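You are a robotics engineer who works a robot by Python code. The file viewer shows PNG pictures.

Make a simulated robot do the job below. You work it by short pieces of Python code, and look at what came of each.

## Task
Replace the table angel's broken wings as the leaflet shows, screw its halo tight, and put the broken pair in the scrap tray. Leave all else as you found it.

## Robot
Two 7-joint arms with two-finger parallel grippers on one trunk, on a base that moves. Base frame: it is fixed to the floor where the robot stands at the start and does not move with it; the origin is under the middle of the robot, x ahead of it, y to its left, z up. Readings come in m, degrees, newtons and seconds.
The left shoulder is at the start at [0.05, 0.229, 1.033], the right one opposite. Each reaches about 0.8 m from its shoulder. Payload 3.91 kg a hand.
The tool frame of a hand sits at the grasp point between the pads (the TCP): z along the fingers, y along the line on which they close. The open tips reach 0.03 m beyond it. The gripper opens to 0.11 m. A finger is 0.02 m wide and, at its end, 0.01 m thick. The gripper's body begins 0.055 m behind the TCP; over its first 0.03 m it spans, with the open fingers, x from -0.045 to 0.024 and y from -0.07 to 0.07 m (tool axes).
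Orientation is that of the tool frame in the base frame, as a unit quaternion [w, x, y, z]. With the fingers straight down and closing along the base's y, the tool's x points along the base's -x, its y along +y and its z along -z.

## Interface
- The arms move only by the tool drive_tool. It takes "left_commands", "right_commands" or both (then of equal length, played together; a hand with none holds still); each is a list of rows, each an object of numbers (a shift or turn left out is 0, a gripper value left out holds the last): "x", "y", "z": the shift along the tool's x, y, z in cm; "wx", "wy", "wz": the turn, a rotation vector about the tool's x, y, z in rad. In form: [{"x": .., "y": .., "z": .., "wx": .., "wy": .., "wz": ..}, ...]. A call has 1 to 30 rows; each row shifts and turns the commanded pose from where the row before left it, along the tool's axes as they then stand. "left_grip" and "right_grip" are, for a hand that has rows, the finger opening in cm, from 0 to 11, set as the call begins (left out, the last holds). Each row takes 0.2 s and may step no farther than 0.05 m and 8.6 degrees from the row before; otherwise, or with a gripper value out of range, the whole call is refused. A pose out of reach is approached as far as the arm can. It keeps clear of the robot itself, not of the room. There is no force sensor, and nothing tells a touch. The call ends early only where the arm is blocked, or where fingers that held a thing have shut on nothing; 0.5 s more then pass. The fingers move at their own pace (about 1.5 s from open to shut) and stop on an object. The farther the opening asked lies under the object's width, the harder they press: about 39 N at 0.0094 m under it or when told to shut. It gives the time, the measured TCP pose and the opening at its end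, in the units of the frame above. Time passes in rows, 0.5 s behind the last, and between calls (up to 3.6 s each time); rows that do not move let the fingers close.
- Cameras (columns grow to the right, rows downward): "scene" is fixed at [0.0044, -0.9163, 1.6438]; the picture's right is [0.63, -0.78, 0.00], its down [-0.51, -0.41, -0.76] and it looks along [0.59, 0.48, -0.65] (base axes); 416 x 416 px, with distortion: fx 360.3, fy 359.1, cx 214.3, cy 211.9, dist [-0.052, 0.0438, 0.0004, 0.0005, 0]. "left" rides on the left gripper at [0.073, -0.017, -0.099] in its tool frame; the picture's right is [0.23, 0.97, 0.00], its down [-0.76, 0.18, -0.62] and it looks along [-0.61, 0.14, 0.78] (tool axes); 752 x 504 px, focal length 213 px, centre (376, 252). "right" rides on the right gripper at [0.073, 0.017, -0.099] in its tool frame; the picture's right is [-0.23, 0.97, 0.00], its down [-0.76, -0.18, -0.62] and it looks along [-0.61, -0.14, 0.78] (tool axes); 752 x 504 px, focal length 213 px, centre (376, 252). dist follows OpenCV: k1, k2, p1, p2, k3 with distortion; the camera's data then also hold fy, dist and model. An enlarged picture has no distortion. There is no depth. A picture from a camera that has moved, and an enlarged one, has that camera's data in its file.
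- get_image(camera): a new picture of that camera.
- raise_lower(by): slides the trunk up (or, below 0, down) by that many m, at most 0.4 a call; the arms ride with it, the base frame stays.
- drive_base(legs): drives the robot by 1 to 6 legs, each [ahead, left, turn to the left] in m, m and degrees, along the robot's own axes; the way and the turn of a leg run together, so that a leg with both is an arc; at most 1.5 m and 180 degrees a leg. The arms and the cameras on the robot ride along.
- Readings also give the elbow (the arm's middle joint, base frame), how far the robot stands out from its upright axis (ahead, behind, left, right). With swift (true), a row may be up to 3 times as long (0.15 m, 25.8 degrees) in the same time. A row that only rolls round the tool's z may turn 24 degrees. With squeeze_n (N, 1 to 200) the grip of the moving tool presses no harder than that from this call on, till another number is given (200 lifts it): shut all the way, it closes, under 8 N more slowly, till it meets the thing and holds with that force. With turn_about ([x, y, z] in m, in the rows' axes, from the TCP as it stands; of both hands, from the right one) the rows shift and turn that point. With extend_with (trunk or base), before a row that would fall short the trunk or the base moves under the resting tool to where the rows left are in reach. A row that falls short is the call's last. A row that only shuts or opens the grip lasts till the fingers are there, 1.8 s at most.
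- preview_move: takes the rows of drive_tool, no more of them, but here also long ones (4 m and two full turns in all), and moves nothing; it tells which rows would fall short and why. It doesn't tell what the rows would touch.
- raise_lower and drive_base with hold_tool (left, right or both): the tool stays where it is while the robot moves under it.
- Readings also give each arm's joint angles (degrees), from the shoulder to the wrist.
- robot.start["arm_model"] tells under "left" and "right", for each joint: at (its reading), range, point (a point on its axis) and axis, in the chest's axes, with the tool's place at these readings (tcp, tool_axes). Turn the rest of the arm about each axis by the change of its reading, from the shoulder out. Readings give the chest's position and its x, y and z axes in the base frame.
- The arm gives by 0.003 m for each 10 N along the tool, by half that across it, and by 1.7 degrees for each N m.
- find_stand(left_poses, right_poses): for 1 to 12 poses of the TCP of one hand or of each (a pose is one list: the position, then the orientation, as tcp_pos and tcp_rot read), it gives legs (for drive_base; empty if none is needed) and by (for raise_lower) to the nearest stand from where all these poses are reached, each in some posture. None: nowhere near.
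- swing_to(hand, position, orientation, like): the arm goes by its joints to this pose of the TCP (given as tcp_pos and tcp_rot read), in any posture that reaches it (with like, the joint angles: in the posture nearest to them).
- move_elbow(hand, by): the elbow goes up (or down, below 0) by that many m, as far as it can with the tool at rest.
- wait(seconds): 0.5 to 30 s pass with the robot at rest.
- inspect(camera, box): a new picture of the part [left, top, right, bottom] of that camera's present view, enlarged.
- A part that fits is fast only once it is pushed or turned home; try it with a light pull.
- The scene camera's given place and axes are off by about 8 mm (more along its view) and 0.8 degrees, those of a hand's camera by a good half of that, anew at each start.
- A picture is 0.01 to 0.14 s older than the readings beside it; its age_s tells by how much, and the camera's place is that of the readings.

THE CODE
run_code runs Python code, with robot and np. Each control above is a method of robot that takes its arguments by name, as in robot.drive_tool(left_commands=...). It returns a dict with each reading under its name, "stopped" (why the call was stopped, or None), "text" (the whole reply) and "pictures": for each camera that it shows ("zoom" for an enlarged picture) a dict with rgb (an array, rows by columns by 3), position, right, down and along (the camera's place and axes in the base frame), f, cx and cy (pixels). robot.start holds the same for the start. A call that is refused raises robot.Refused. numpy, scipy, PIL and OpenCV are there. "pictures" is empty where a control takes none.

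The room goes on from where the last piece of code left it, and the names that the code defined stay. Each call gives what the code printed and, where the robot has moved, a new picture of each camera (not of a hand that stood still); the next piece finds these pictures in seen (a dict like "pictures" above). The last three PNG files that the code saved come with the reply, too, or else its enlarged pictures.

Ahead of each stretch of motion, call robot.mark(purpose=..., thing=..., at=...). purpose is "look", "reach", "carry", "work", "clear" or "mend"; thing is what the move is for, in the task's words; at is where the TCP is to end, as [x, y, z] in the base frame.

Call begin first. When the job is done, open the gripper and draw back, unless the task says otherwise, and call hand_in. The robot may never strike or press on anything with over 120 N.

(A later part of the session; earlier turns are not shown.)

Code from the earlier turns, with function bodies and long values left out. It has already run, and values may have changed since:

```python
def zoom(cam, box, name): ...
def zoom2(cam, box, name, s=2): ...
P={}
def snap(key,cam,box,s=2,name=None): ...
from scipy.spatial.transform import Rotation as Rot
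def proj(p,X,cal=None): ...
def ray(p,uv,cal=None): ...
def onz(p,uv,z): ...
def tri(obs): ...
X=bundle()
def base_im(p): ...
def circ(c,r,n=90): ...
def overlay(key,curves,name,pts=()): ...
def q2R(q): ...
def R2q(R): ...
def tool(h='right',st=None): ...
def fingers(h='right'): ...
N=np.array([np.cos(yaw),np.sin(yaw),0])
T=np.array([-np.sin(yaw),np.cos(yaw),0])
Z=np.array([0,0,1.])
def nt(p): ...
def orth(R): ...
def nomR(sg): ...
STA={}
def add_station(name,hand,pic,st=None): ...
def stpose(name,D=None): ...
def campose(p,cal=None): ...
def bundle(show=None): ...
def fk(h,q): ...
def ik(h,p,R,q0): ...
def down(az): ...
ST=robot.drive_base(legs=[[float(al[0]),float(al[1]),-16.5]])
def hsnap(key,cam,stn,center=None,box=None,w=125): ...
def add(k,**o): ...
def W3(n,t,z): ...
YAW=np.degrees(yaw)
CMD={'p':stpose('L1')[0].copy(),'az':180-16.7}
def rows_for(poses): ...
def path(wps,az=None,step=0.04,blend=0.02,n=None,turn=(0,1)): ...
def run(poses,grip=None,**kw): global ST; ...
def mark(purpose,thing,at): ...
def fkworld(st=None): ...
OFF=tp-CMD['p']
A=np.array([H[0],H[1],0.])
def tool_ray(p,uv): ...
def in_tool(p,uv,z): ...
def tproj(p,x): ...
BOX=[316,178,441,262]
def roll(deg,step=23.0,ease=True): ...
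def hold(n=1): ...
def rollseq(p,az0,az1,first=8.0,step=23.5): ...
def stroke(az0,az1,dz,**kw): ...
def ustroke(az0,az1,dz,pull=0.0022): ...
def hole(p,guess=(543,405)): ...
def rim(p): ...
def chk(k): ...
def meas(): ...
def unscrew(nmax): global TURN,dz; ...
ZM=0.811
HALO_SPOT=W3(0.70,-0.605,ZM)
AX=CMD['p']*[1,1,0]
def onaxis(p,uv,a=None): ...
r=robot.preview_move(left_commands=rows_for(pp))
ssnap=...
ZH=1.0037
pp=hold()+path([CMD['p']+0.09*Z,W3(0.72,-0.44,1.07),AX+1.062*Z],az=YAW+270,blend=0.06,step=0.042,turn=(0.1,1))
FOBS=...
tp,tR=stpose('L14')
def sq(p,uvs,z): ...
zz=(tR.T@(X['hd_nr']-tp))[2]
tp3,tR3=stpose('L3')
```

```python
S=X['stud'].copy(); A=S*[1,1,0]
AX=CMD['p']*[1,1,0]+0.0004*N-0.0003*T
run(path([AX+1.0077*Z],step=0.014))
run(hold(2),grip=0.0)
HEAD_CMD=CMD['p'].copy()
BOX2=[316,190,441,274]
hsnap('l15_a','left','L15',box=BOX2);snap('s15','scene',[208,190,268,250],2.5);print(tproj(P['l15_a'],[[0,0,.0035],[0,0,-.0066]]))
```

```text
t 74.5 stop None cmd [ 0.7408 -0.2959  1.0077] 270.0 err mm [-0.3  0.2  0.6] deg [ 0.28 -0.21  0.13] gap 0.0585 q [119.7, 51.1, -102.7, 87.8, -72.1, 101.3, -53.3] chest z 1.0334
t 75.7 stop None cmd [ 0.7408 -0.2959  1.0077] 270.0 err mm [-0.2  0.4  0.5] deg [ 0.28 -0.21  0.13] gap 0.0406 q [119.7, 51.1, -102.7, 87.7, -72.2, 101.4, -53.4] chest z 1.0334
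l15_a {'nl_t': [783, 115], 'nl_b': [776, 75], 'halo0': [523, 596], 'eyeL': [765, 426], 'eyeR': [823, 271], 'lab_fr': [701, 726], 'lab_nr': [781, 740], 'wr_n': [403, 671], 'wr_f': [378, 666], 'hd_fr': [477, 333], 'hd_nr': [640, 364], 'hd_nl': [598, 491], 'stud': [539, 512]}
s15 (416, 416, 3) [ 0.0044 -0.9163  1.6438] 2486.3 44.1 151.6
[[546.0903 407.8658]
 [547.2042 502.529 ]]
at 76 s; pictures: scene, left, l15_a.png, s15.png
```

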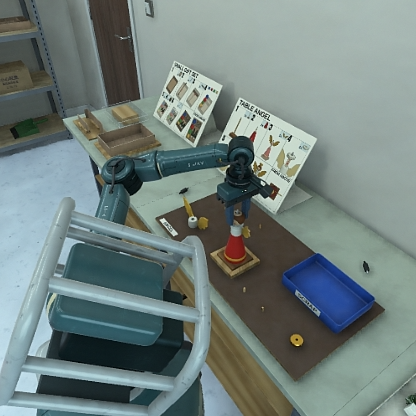

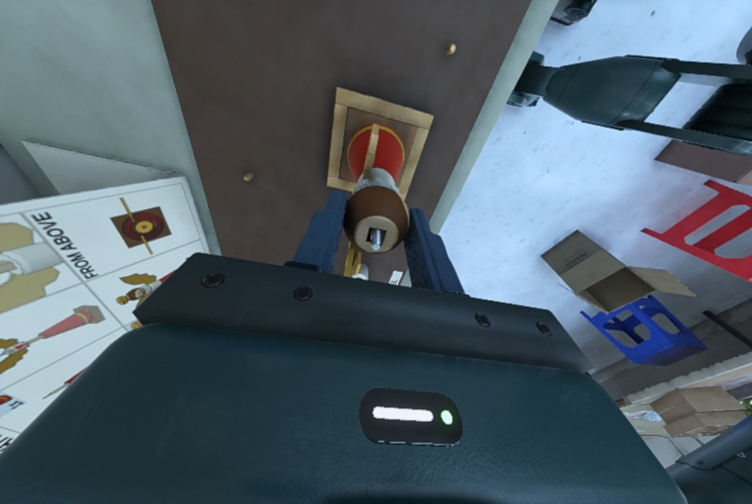

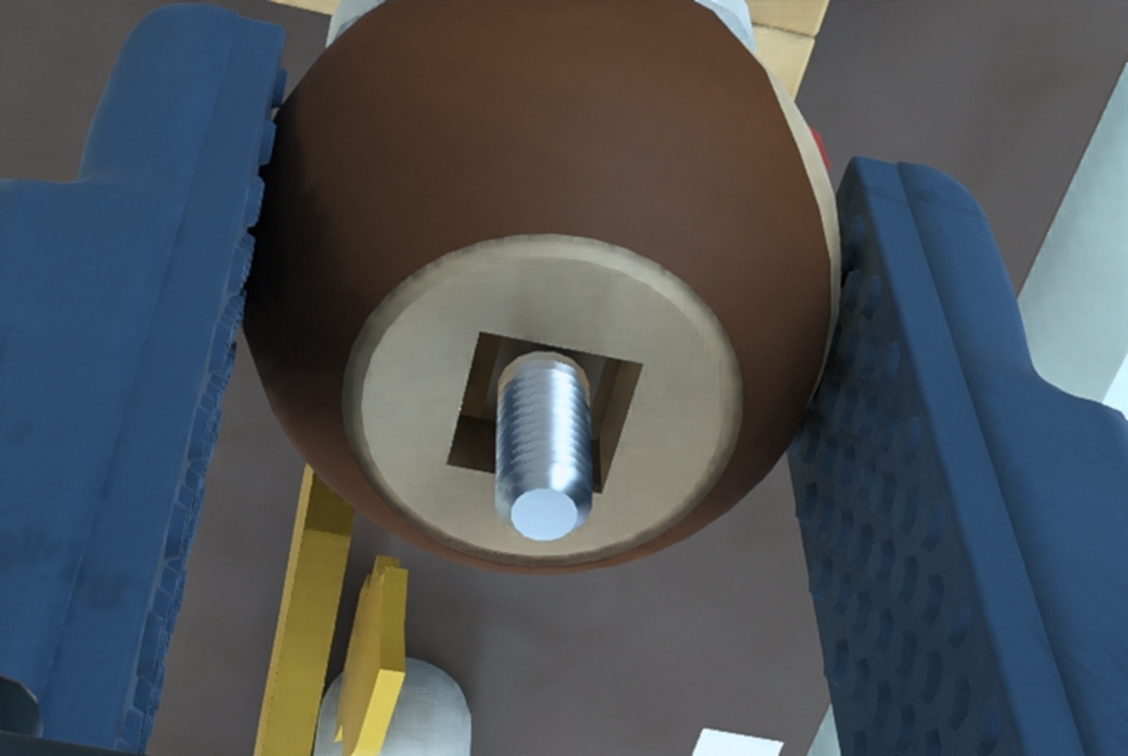

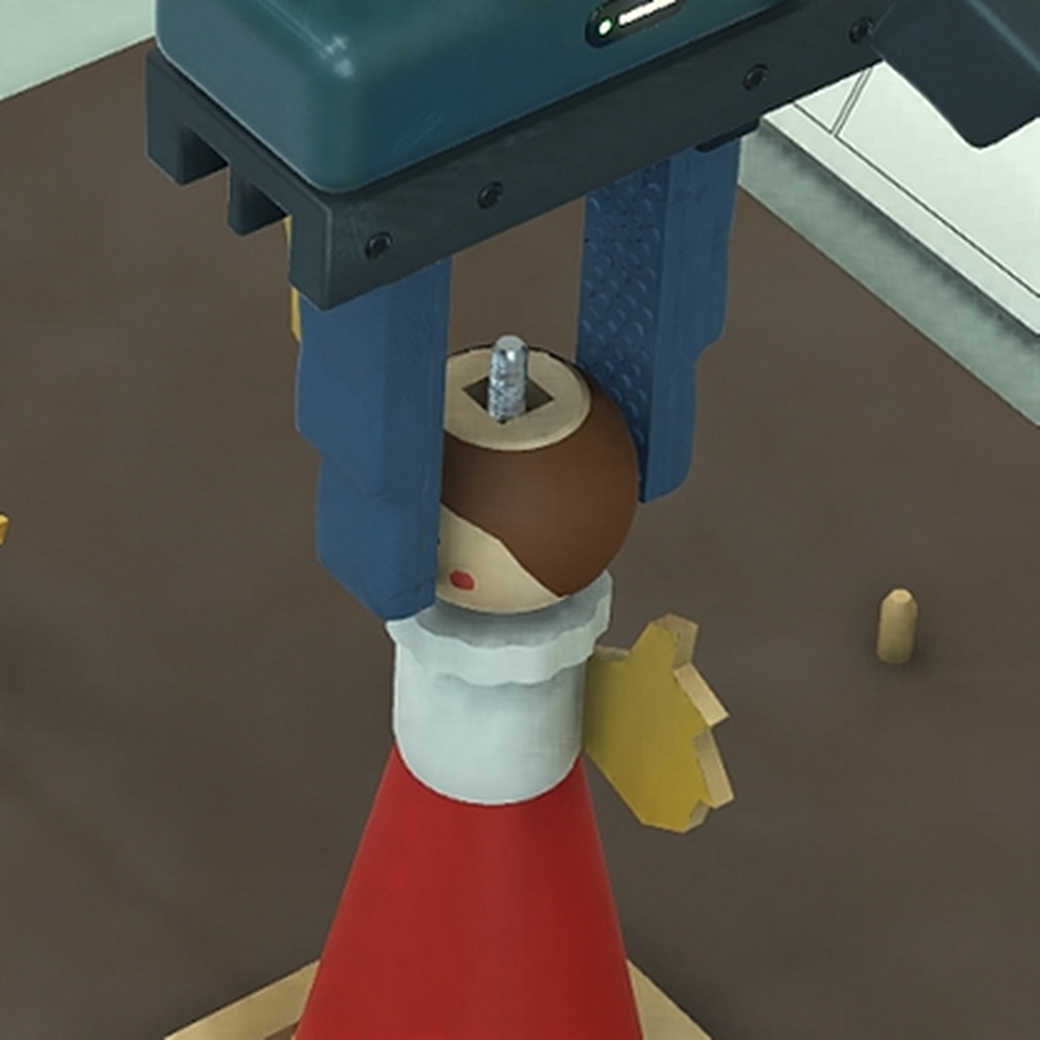

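```python
PEG2=X['peg2']*[1,1,0]
mark('carry',"the angel's head",PEG2+(ZM+0.043)*Z)
run(path([CMD['p']+0.064*Z],step=0.011))
HEAD_UP=CMD['p'].copy()
hsnap('l16_a','left','L16',box=BOX2);hsnap('l16_b','left','L16',box=[316,130,441,214]);snap('s16','scene',[208,180,268,240],2.5);
```

```text
t 77.9 stop None cmd [ 0.7408 -0.2959  1.0717] 270.0 err mm [-0.9  0.3  0. ] deg [ 0.09 -0.07  0.13] gap 0.0406 q [125.4, 47.0, -101.8, 79.9, -68.8, 108.3, -55.8] chest z 1.033
l16_a {'halo0': [523, 106], 'eyeL': [704, 62], 'lab_fr': [682, 543], 'lab_nr': [754, 556], 'h_nl': [420, 622], 'h_fl': [374, 614], 'h_fr': [382, 579], 'h_nr': [428, 587], 'wr_n': [419, 439], 'wr_f': [397, 434], 'owl_n': [298, 594], 'owl_f': [264, 588], 'hd_nl': [577, 77], 'stud': [534, 62]}
l16_b {'nl_t': [746, 500], 'fl_t': [157, 361], 'nl_b': [741, 471], 'halo0': [523, 646], 'eyeL': [704, 602], 'eyeR': [745, 472], 'hd_fr': [490, 484], 'hd_nr': [607, 509], 'hd_nl': [577, 617], 'stud': [534, 602]}
s16 (416, 416, 3) [ 0.0044 -0.9163  1.6438] 2486.3 44.1 221.3
at 78 s; pictures: scene, left, l16_a.png, l16_b.png, s16.png
```

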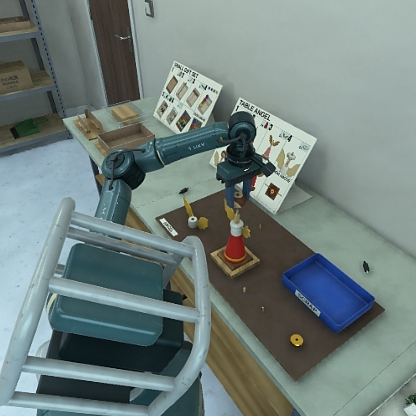

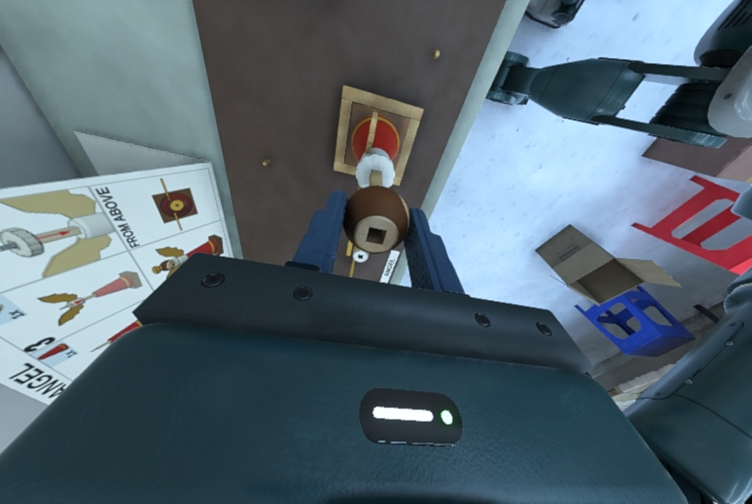

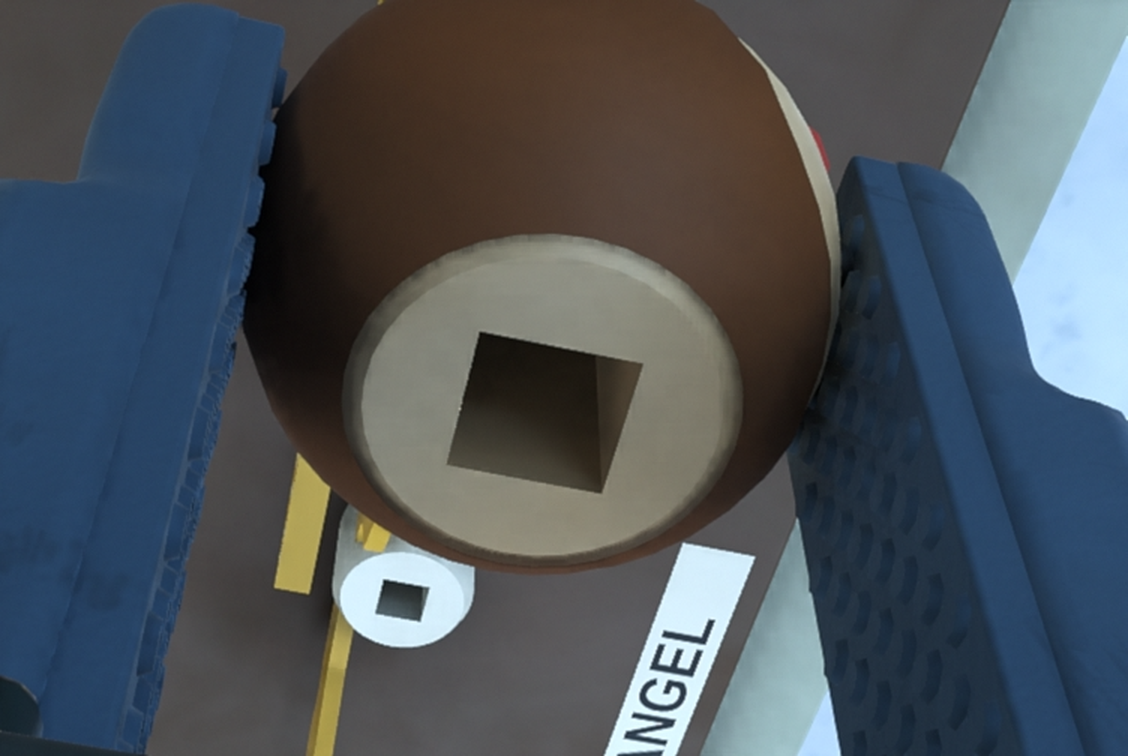

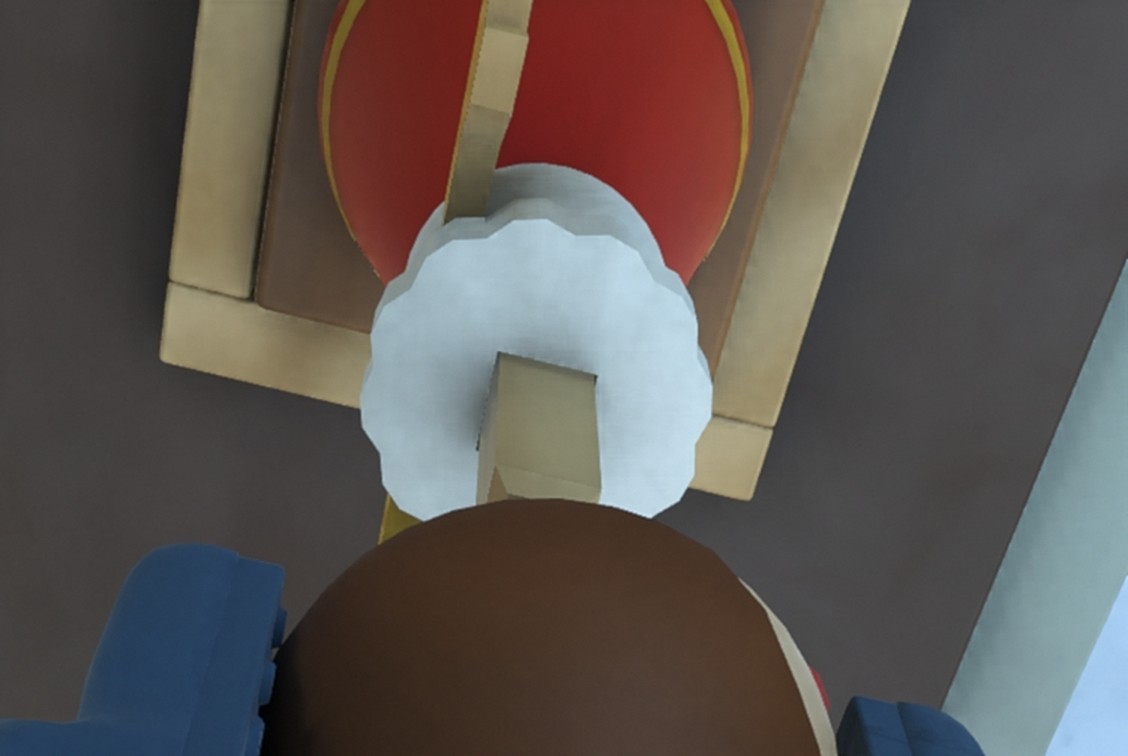

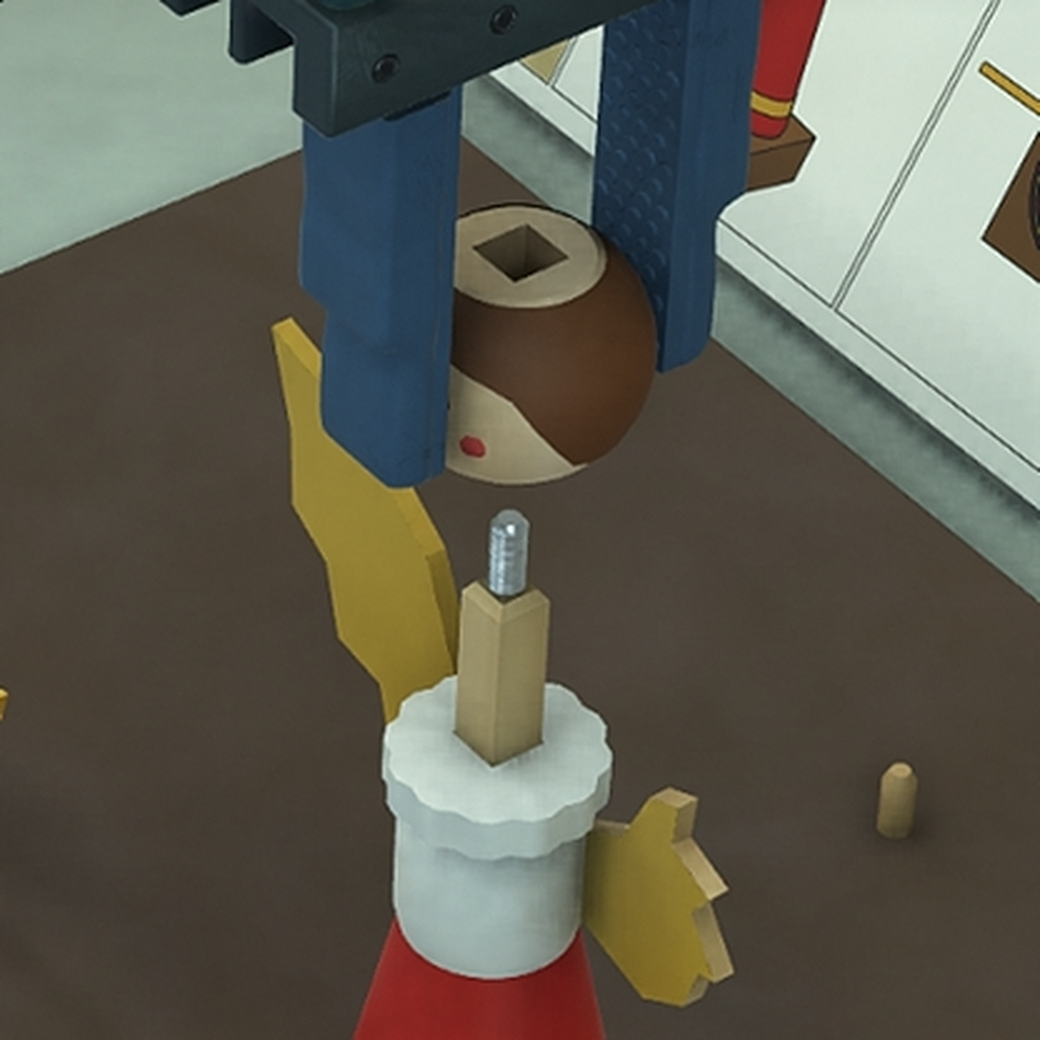

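```python
ZC=onaxis(P['s16'],(498.5,737.5))[2]; ZH=onaxis(P['s12'],(507.5,394.5))[2]; print('collar top',ZC,'head top',ZH,'post top',onaxis(P['s16'],(507,586))[2],'chamfer low',onaxis(P['s16'],(506,597))[2])
HH=ZH-ZC
tp,tR=stpose('L15'); zh=tp[2]-ZH; print('head top in tool',zh)
sq(P['l16_a'],[(480,331),(644,364),(602,493),(446,464)],zh)
OFF2=W3(0.0003,0.0008,0.0003)
zset=ZM+HH+0.0035
pp=path([W3(0.71,-0.43,1.07),PEG2+(zset+0.10)*Z-OFF2,PEG2+(zset+0.048)*Z-OFF2],blend=0.06,step=0.04)
run(pp)
hsnap('l17_b','left','L17',box=[316,150,441,234]);ssnap('s17',PEG2+(ZM+0.04)*Z);
tp,tR=stpose('L17');print(nt(tp),nt(X['peg2']),tproj(P['l17_b'],[0,0,tp[2]-X['peg2'][2]]))
```

```text
collar top 0.9682637888059724 head top 1.0042333978017184 post top 1.0006372696224952 chamfer low 0.9983273380659818
head top in tool 0.004555420335560889
centre mm [-1.2761  0.112   4.5554] sides [10.7483 10.608  10.7222 10.6608] angles [-0.1325 -0.0715 -0.4145 -0.2126] -0.2077785135920358
t 80.7 stop None cmd [ 0.692  -0.4851  0.8982] 270.0 err mm [-0.1  0.6 -0.1] deg [-0.09  0.07  0.29] gap 0.0406 q [111.1, 32.8, -105.9, 104.5, -73.7, 81.8, -21.6] chest z 1.0327
l17_b {'peg2': [533, 356]}
s17 (416, 416, 3) [ 0.0044 -0.9163  1.6438] 2458.9 -133.1 -419.0
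[ 0.6918 -0.4848  0.8975] [ 0.6923 -0.4843  0.826 ] [541.1817 350.7037]
at 81 s; pictures: scene, left, l17_b.png, s17.png
```

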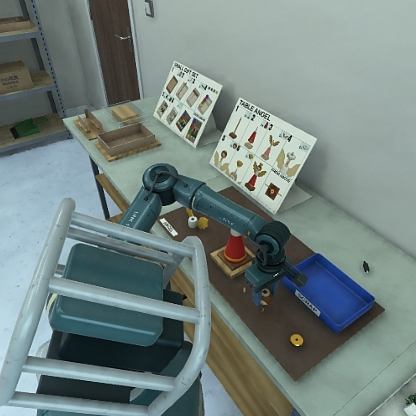

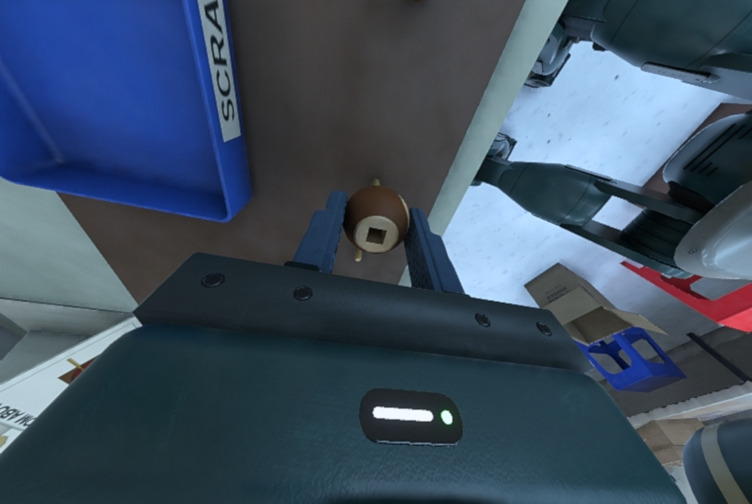

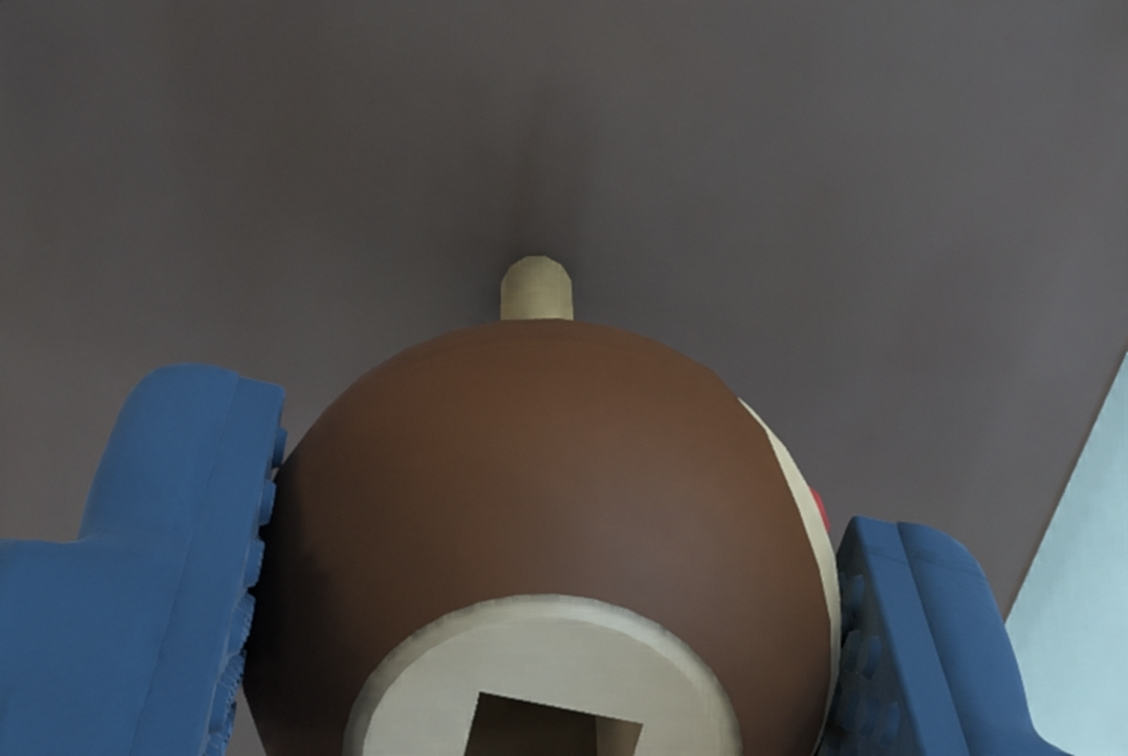

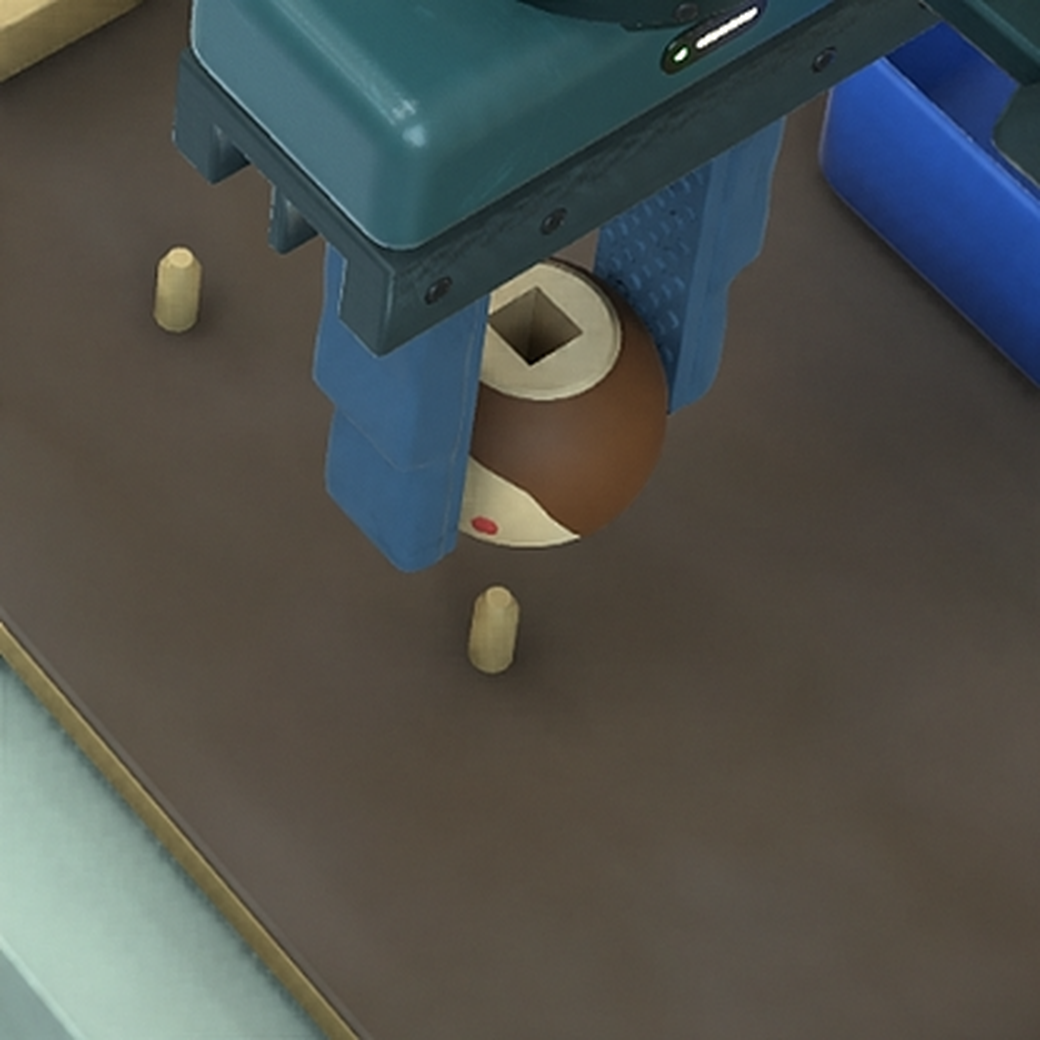

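```python
print(in_tool(P['l17_b'],(536,292),tp[2]-0.8113)*1000)
run(path([CMD['p']+0.0003*N-0.0485*Z],step=0.010))
HEAD_PARK=CMD['p'].copy()
pq=robot.inspect(camera='left',box=BOX2)['pictures']['zoom']
d=np.abs(pq['rgb'][200:340,280:450].astype(float).mean(2)/pq['rgb'][200:340,280:450].mean()-P['l16_a']['rgb'][200:340,280:450].mean(2)/P['l16_a']['rgb'][200:340,280:450].mean()).mean()
ez=ST['left_tcp_pos'][2]-CMD['p'][2]; print('picture change',d,'z error',ez)
if ez<0.003 and d<0.15:
    mark('reach',"the angel's collar",A+0.9915*Z)
    run(hold()+path([CMD['p']+0.11*Z,W3(0.715,-0.41,1.066),AX+1.066*Z,AX+1.02*Z],blend=0.06,step=0.04),grip=5.4)
    hsnap('l18_b','left','L18',box=[316,150,441,234]);snap('s18','scene',[208,190,268,250],2.5);ssnap('s18b',PEG2+(ZM+0.04)*Z);
```

```text
[-0.1744 -0.4104 86.1523]
t 82.4 stop None cmd [ 0.6923 -0.4851  0.8497] 270.0 err mm [ 0.  -0.   0.7] deg [-0.09  0.07  0.13] gap 0.0406 q [107.2, 32.2, -109.7, 105.5, -78.4, 76.4, -20.3] chest z 1.0331
picture change 0.046460598791219936 z error 0.000730391004253983
t 86.0 stop None cmd [ 0.7408 -0.2959  1.02  ] 270.0 err mm [ 1.   0.6 -0.1] deg [0.07 0.09 0.13] gap 0.0539 q [120.9, 50.4, -102.9, 86.3, -71.2, 102.4, -54.0] chest z 1.0335
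l18_b {'nl_t': [779, 445], 'fl_t': [114, 295], 'nl_b': [772, 408], 'eyeL': [765, 702], 'eyeR': [820, 552], 'hd_fr': [497, 600], 'hd_nr': [650, 629], 'hd_nl': [609, 754]}
s18 (416, 416, 3) [ 0.0044 -0.9163  1.6438] 2486.3 44.1 151.6
s18b (416, 416, 3) [ 0.0044 -0.9163  1.6438] 2458.9 -133.1 -419.0
at 86 s; pictures: scene, left, l18_b.png, s18.png, s18b.png
```

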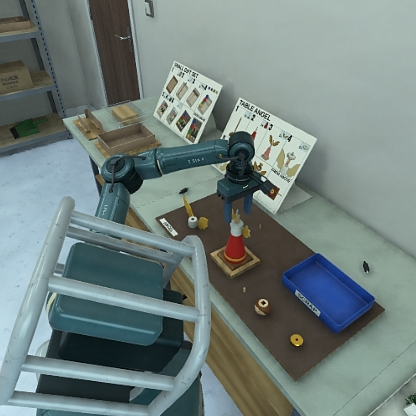

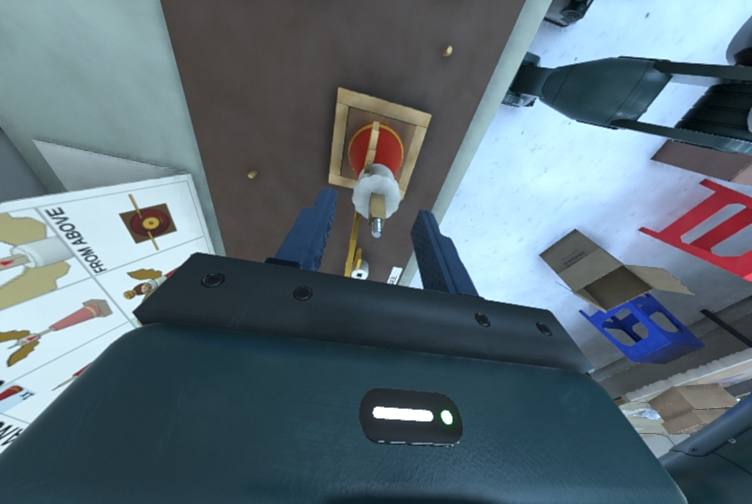

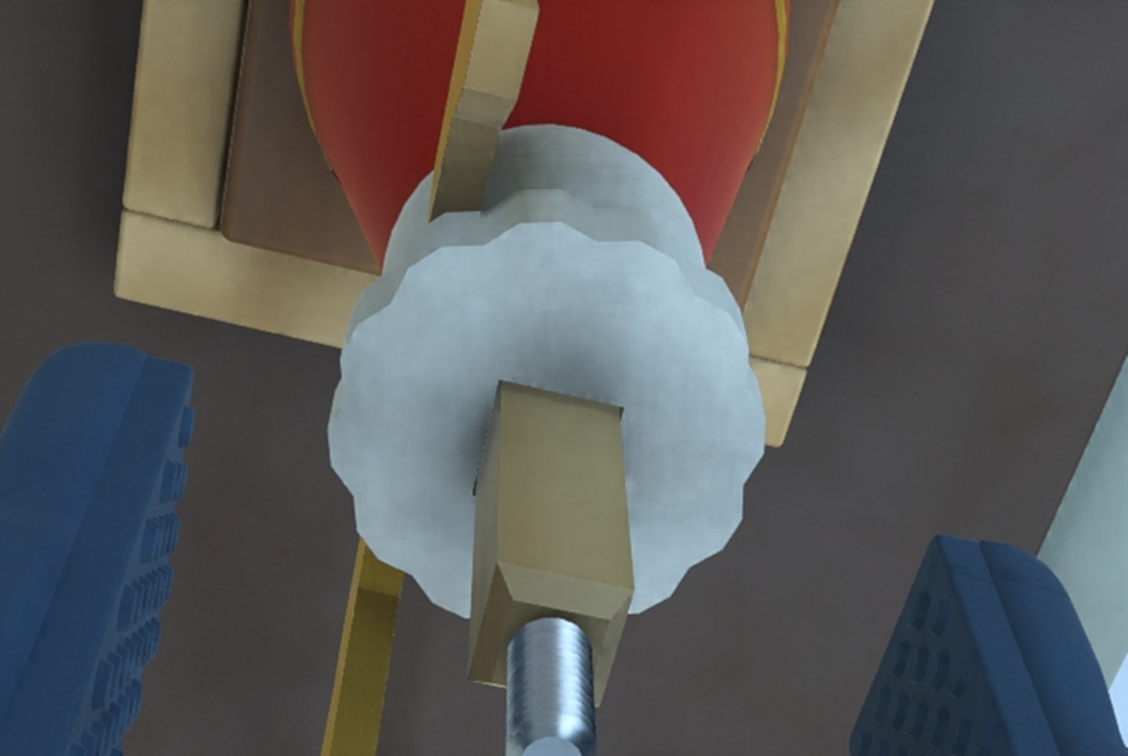

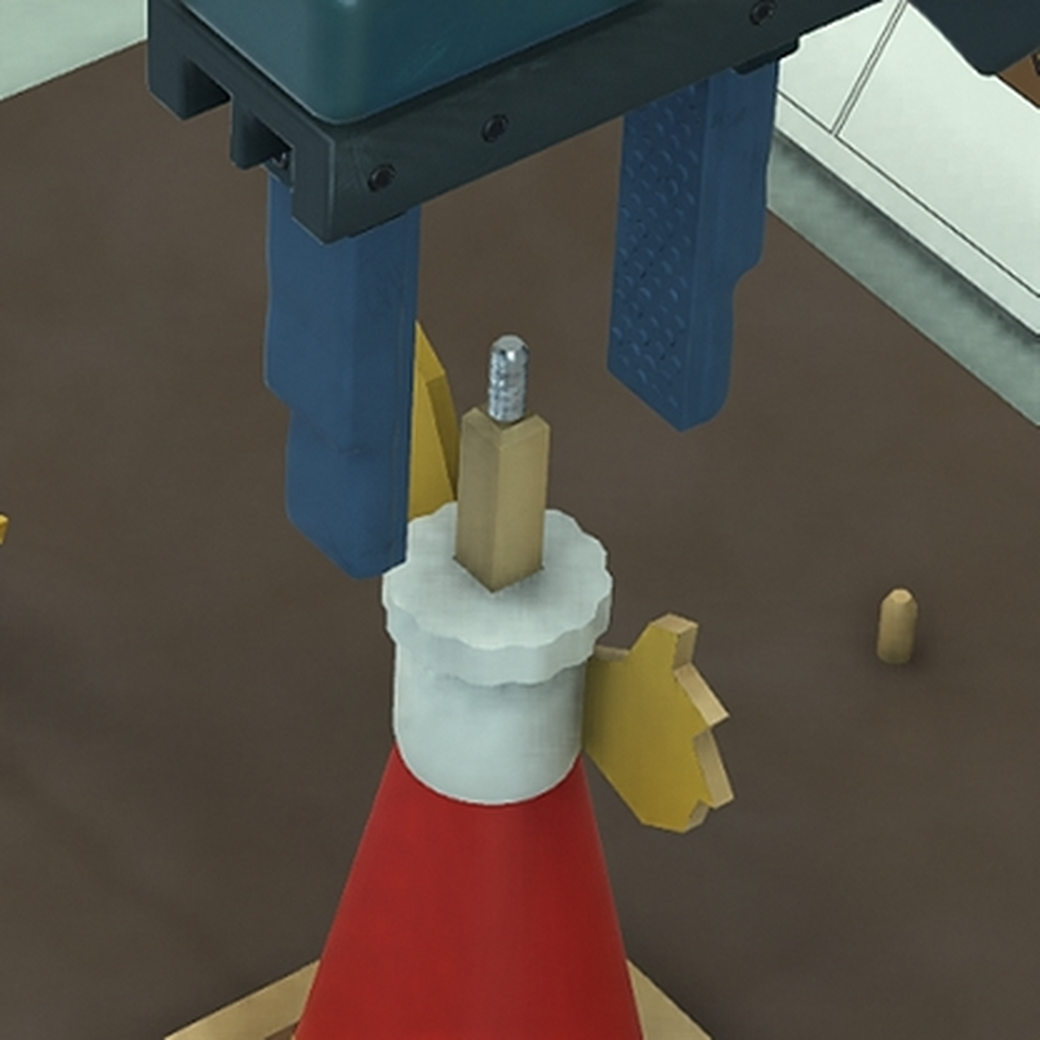

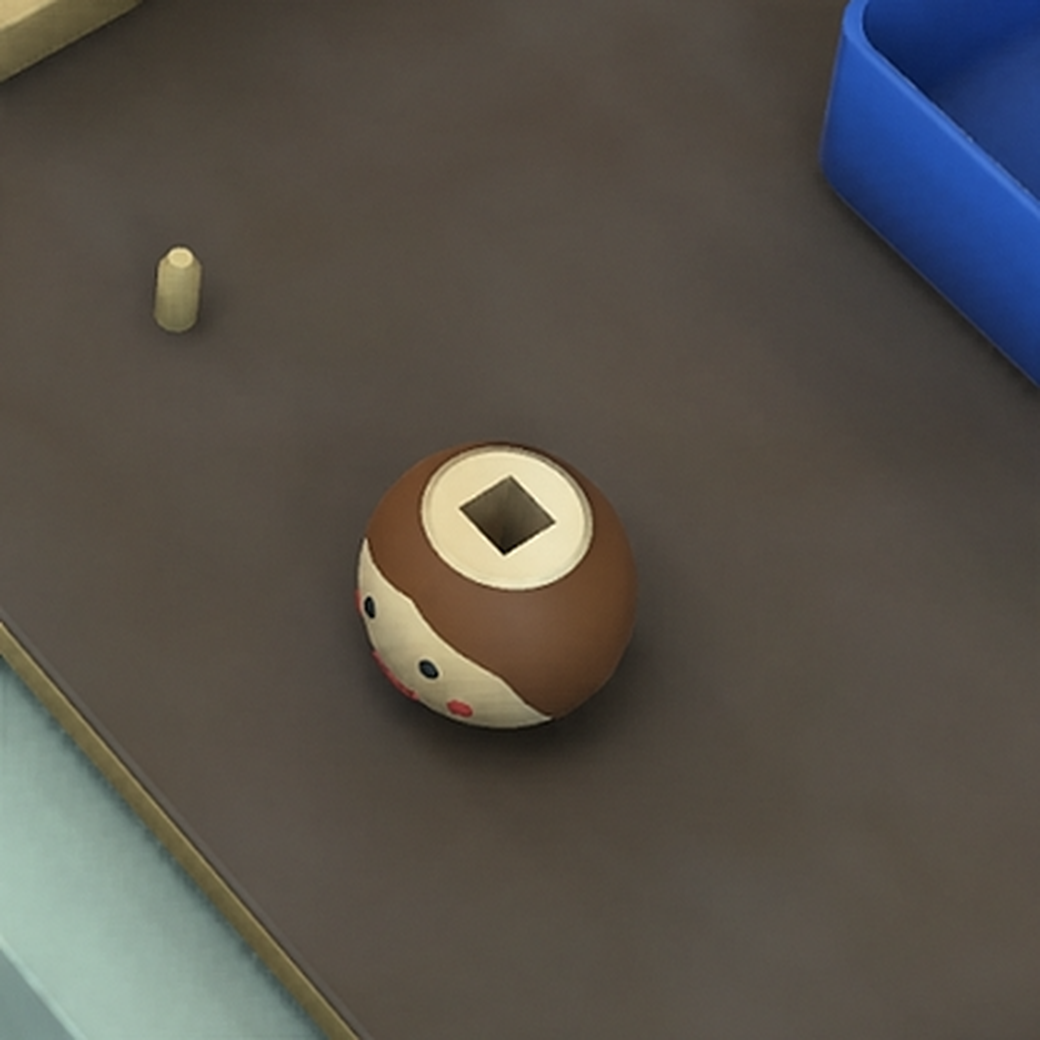

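```python
tp,tR=stpose('L18'); zz=1.0202-ZC
q=[in_tool(P['l18_b'],uv,zz) for uv in [(624,408),(473,494)]]; c=np.mean(q,0); print(c*1000,nt(tp))
corr=down(CMD['az'])@(c*[1,1,0]); print(nt(corr)*1000)
run(path([CMD['p']*[1,1,0]+corr+0.9915*Z],step=0.010))
run(hold(2),grip=0.0)
COLLAR_CMD=CMD['p'].copy()
hsnap('l19_a','left','L19',box=BOX);snap('s19','scene',[208,190,268,250],2.5);
```

```text
[-0.7137  0.6177 51.9362] [ 0.7418 -0.2955  1.0201]
[-0.6177  0.7137  0.    ]
t 87.1 stop None cmd [ 0.7401 -0.2952  0.9915] 270.0 err mm [-0.1 -0.   0. ] deg [0.07 0.09 0.13] gap 0.0539 q [118.4, 52.1, -103.5, 89.3, -72.9, 99.4, -53.1] chest z 1.0335
t 88.1 stop None cmd [ 0.7401 -0.2952  0.9915] 270.0 err mm [0.  0.  0.2] deg [0.07 0.09 0.13] gap 0.0358 q [118.4, 52.1, -103.5, 89.3, -72.9, 99.3, -53.1] chest z 1.0335
l19_a {'nl_t': [794, 269], 'fl_t': [74, 111], 'nl_b': [786, 226], 'eyeL': [796, 664], 'eyeR': [863, 500], 'hd_fr': [478, 587], 'hd_nr': [663, 620], 'hd_nl': [614, 755]}
s19 (416, 416, 3) [ 0.0044 -0.9163  1.6438] 2486.3 44.1 151.6
at 88 s; pictures: scene, left, l19_a.png, s19.png
```

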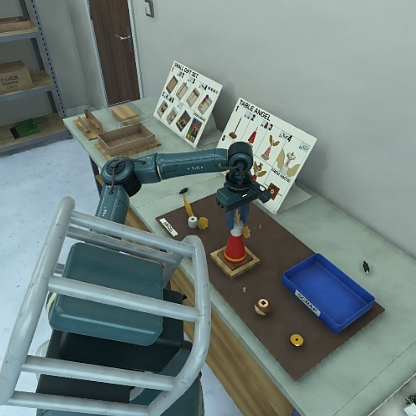

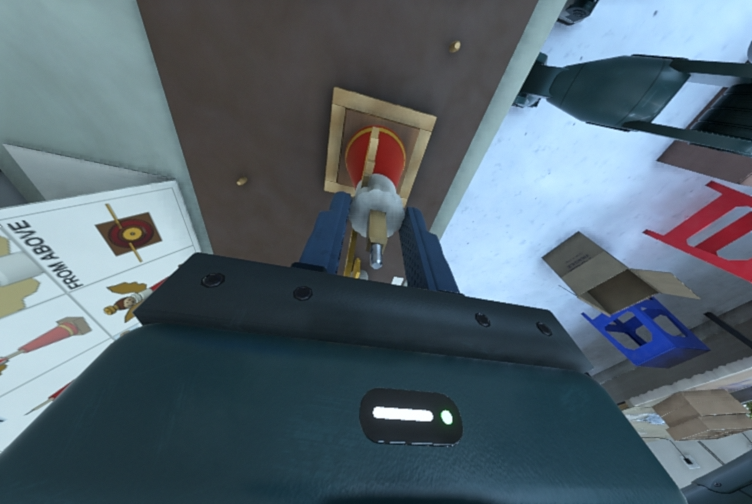

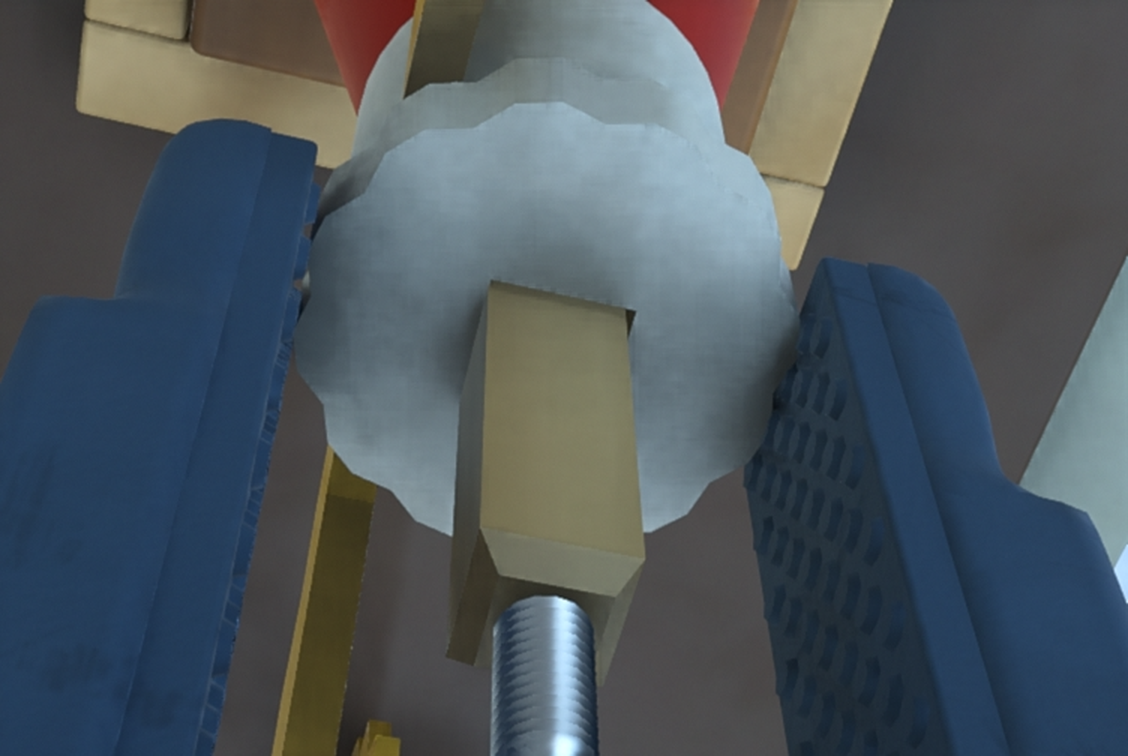

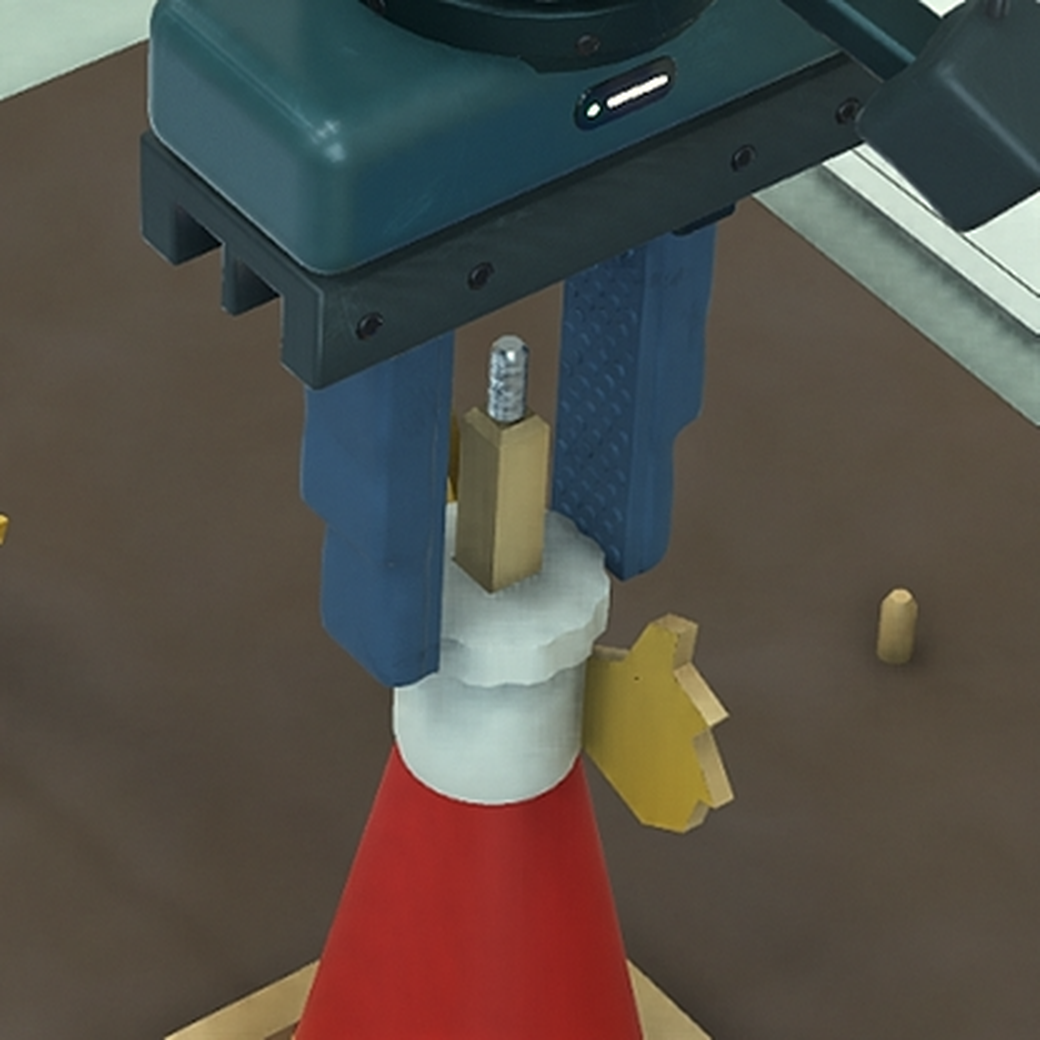

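```python
COL_SPOT=W3(0.70,-0.547,0)
mark('carry',"the angel's collar",COL_SPOT+(ZM+0.0315)*Z)
run(path([CMD['p']+0.066*Z+0.0003*N],step=0.011))
COLLAR_UP=CMD['p'].copy()
hsnap('l20_a','left','L20',box=BOX);hsnap('l20_b','left','L20',box=[316,130,441,214]);snap('s20','scene',[208,190,268,250],2.5);
```

```text
t 90.2 stop None cmd [ 0.7404 -0.2952  1.0575] 270.0 err mm [ 0.  -0.  -0.4] deg [0.07 0.09 0.13] gap 0.0358 q [124.1, 48.1, -101.9, 81.8, -69.4, 106.7, -55.3] chest z 1.0332
l20_a {'nl_t': [751, 101], 'nl_b': [745, 70], 'halo0': [523, 297], 'eyeL': [714, 236], 'eyeR': [757, 101], 'lab_fr': [684, 691], 'lab_nr': [758, 704], 'h_fr': [377, 732], 'h_nr': [425, 739], 'wr_n': [414, 596], 'wr_f': [392, 591], 'hd_fr': [486, 120], 'hd_nr': [612, 146], 'hd_nl': [580, 258], 'stud': [534, 248]}
l20_b {'nl_t': [751, 533], 'fl_t': [142, 393], 'nl_b': [745, 502], 'halo0': [523, 729], 'eyeL': [714, 668], 'eyeR': [757, 533], 'hd_fr': [486, 552], 'hd_nr': [612, 578], 'hd_nl': [580, 690], 'stud': [534, 680]}
s20 (416, 416, 3) [ 0.0044 -0.9163  1.6438] 2486.3 44.1 151.6
at 90 s; pictures: scene, left, l20_a.png, l20_b.png, s20.png
```

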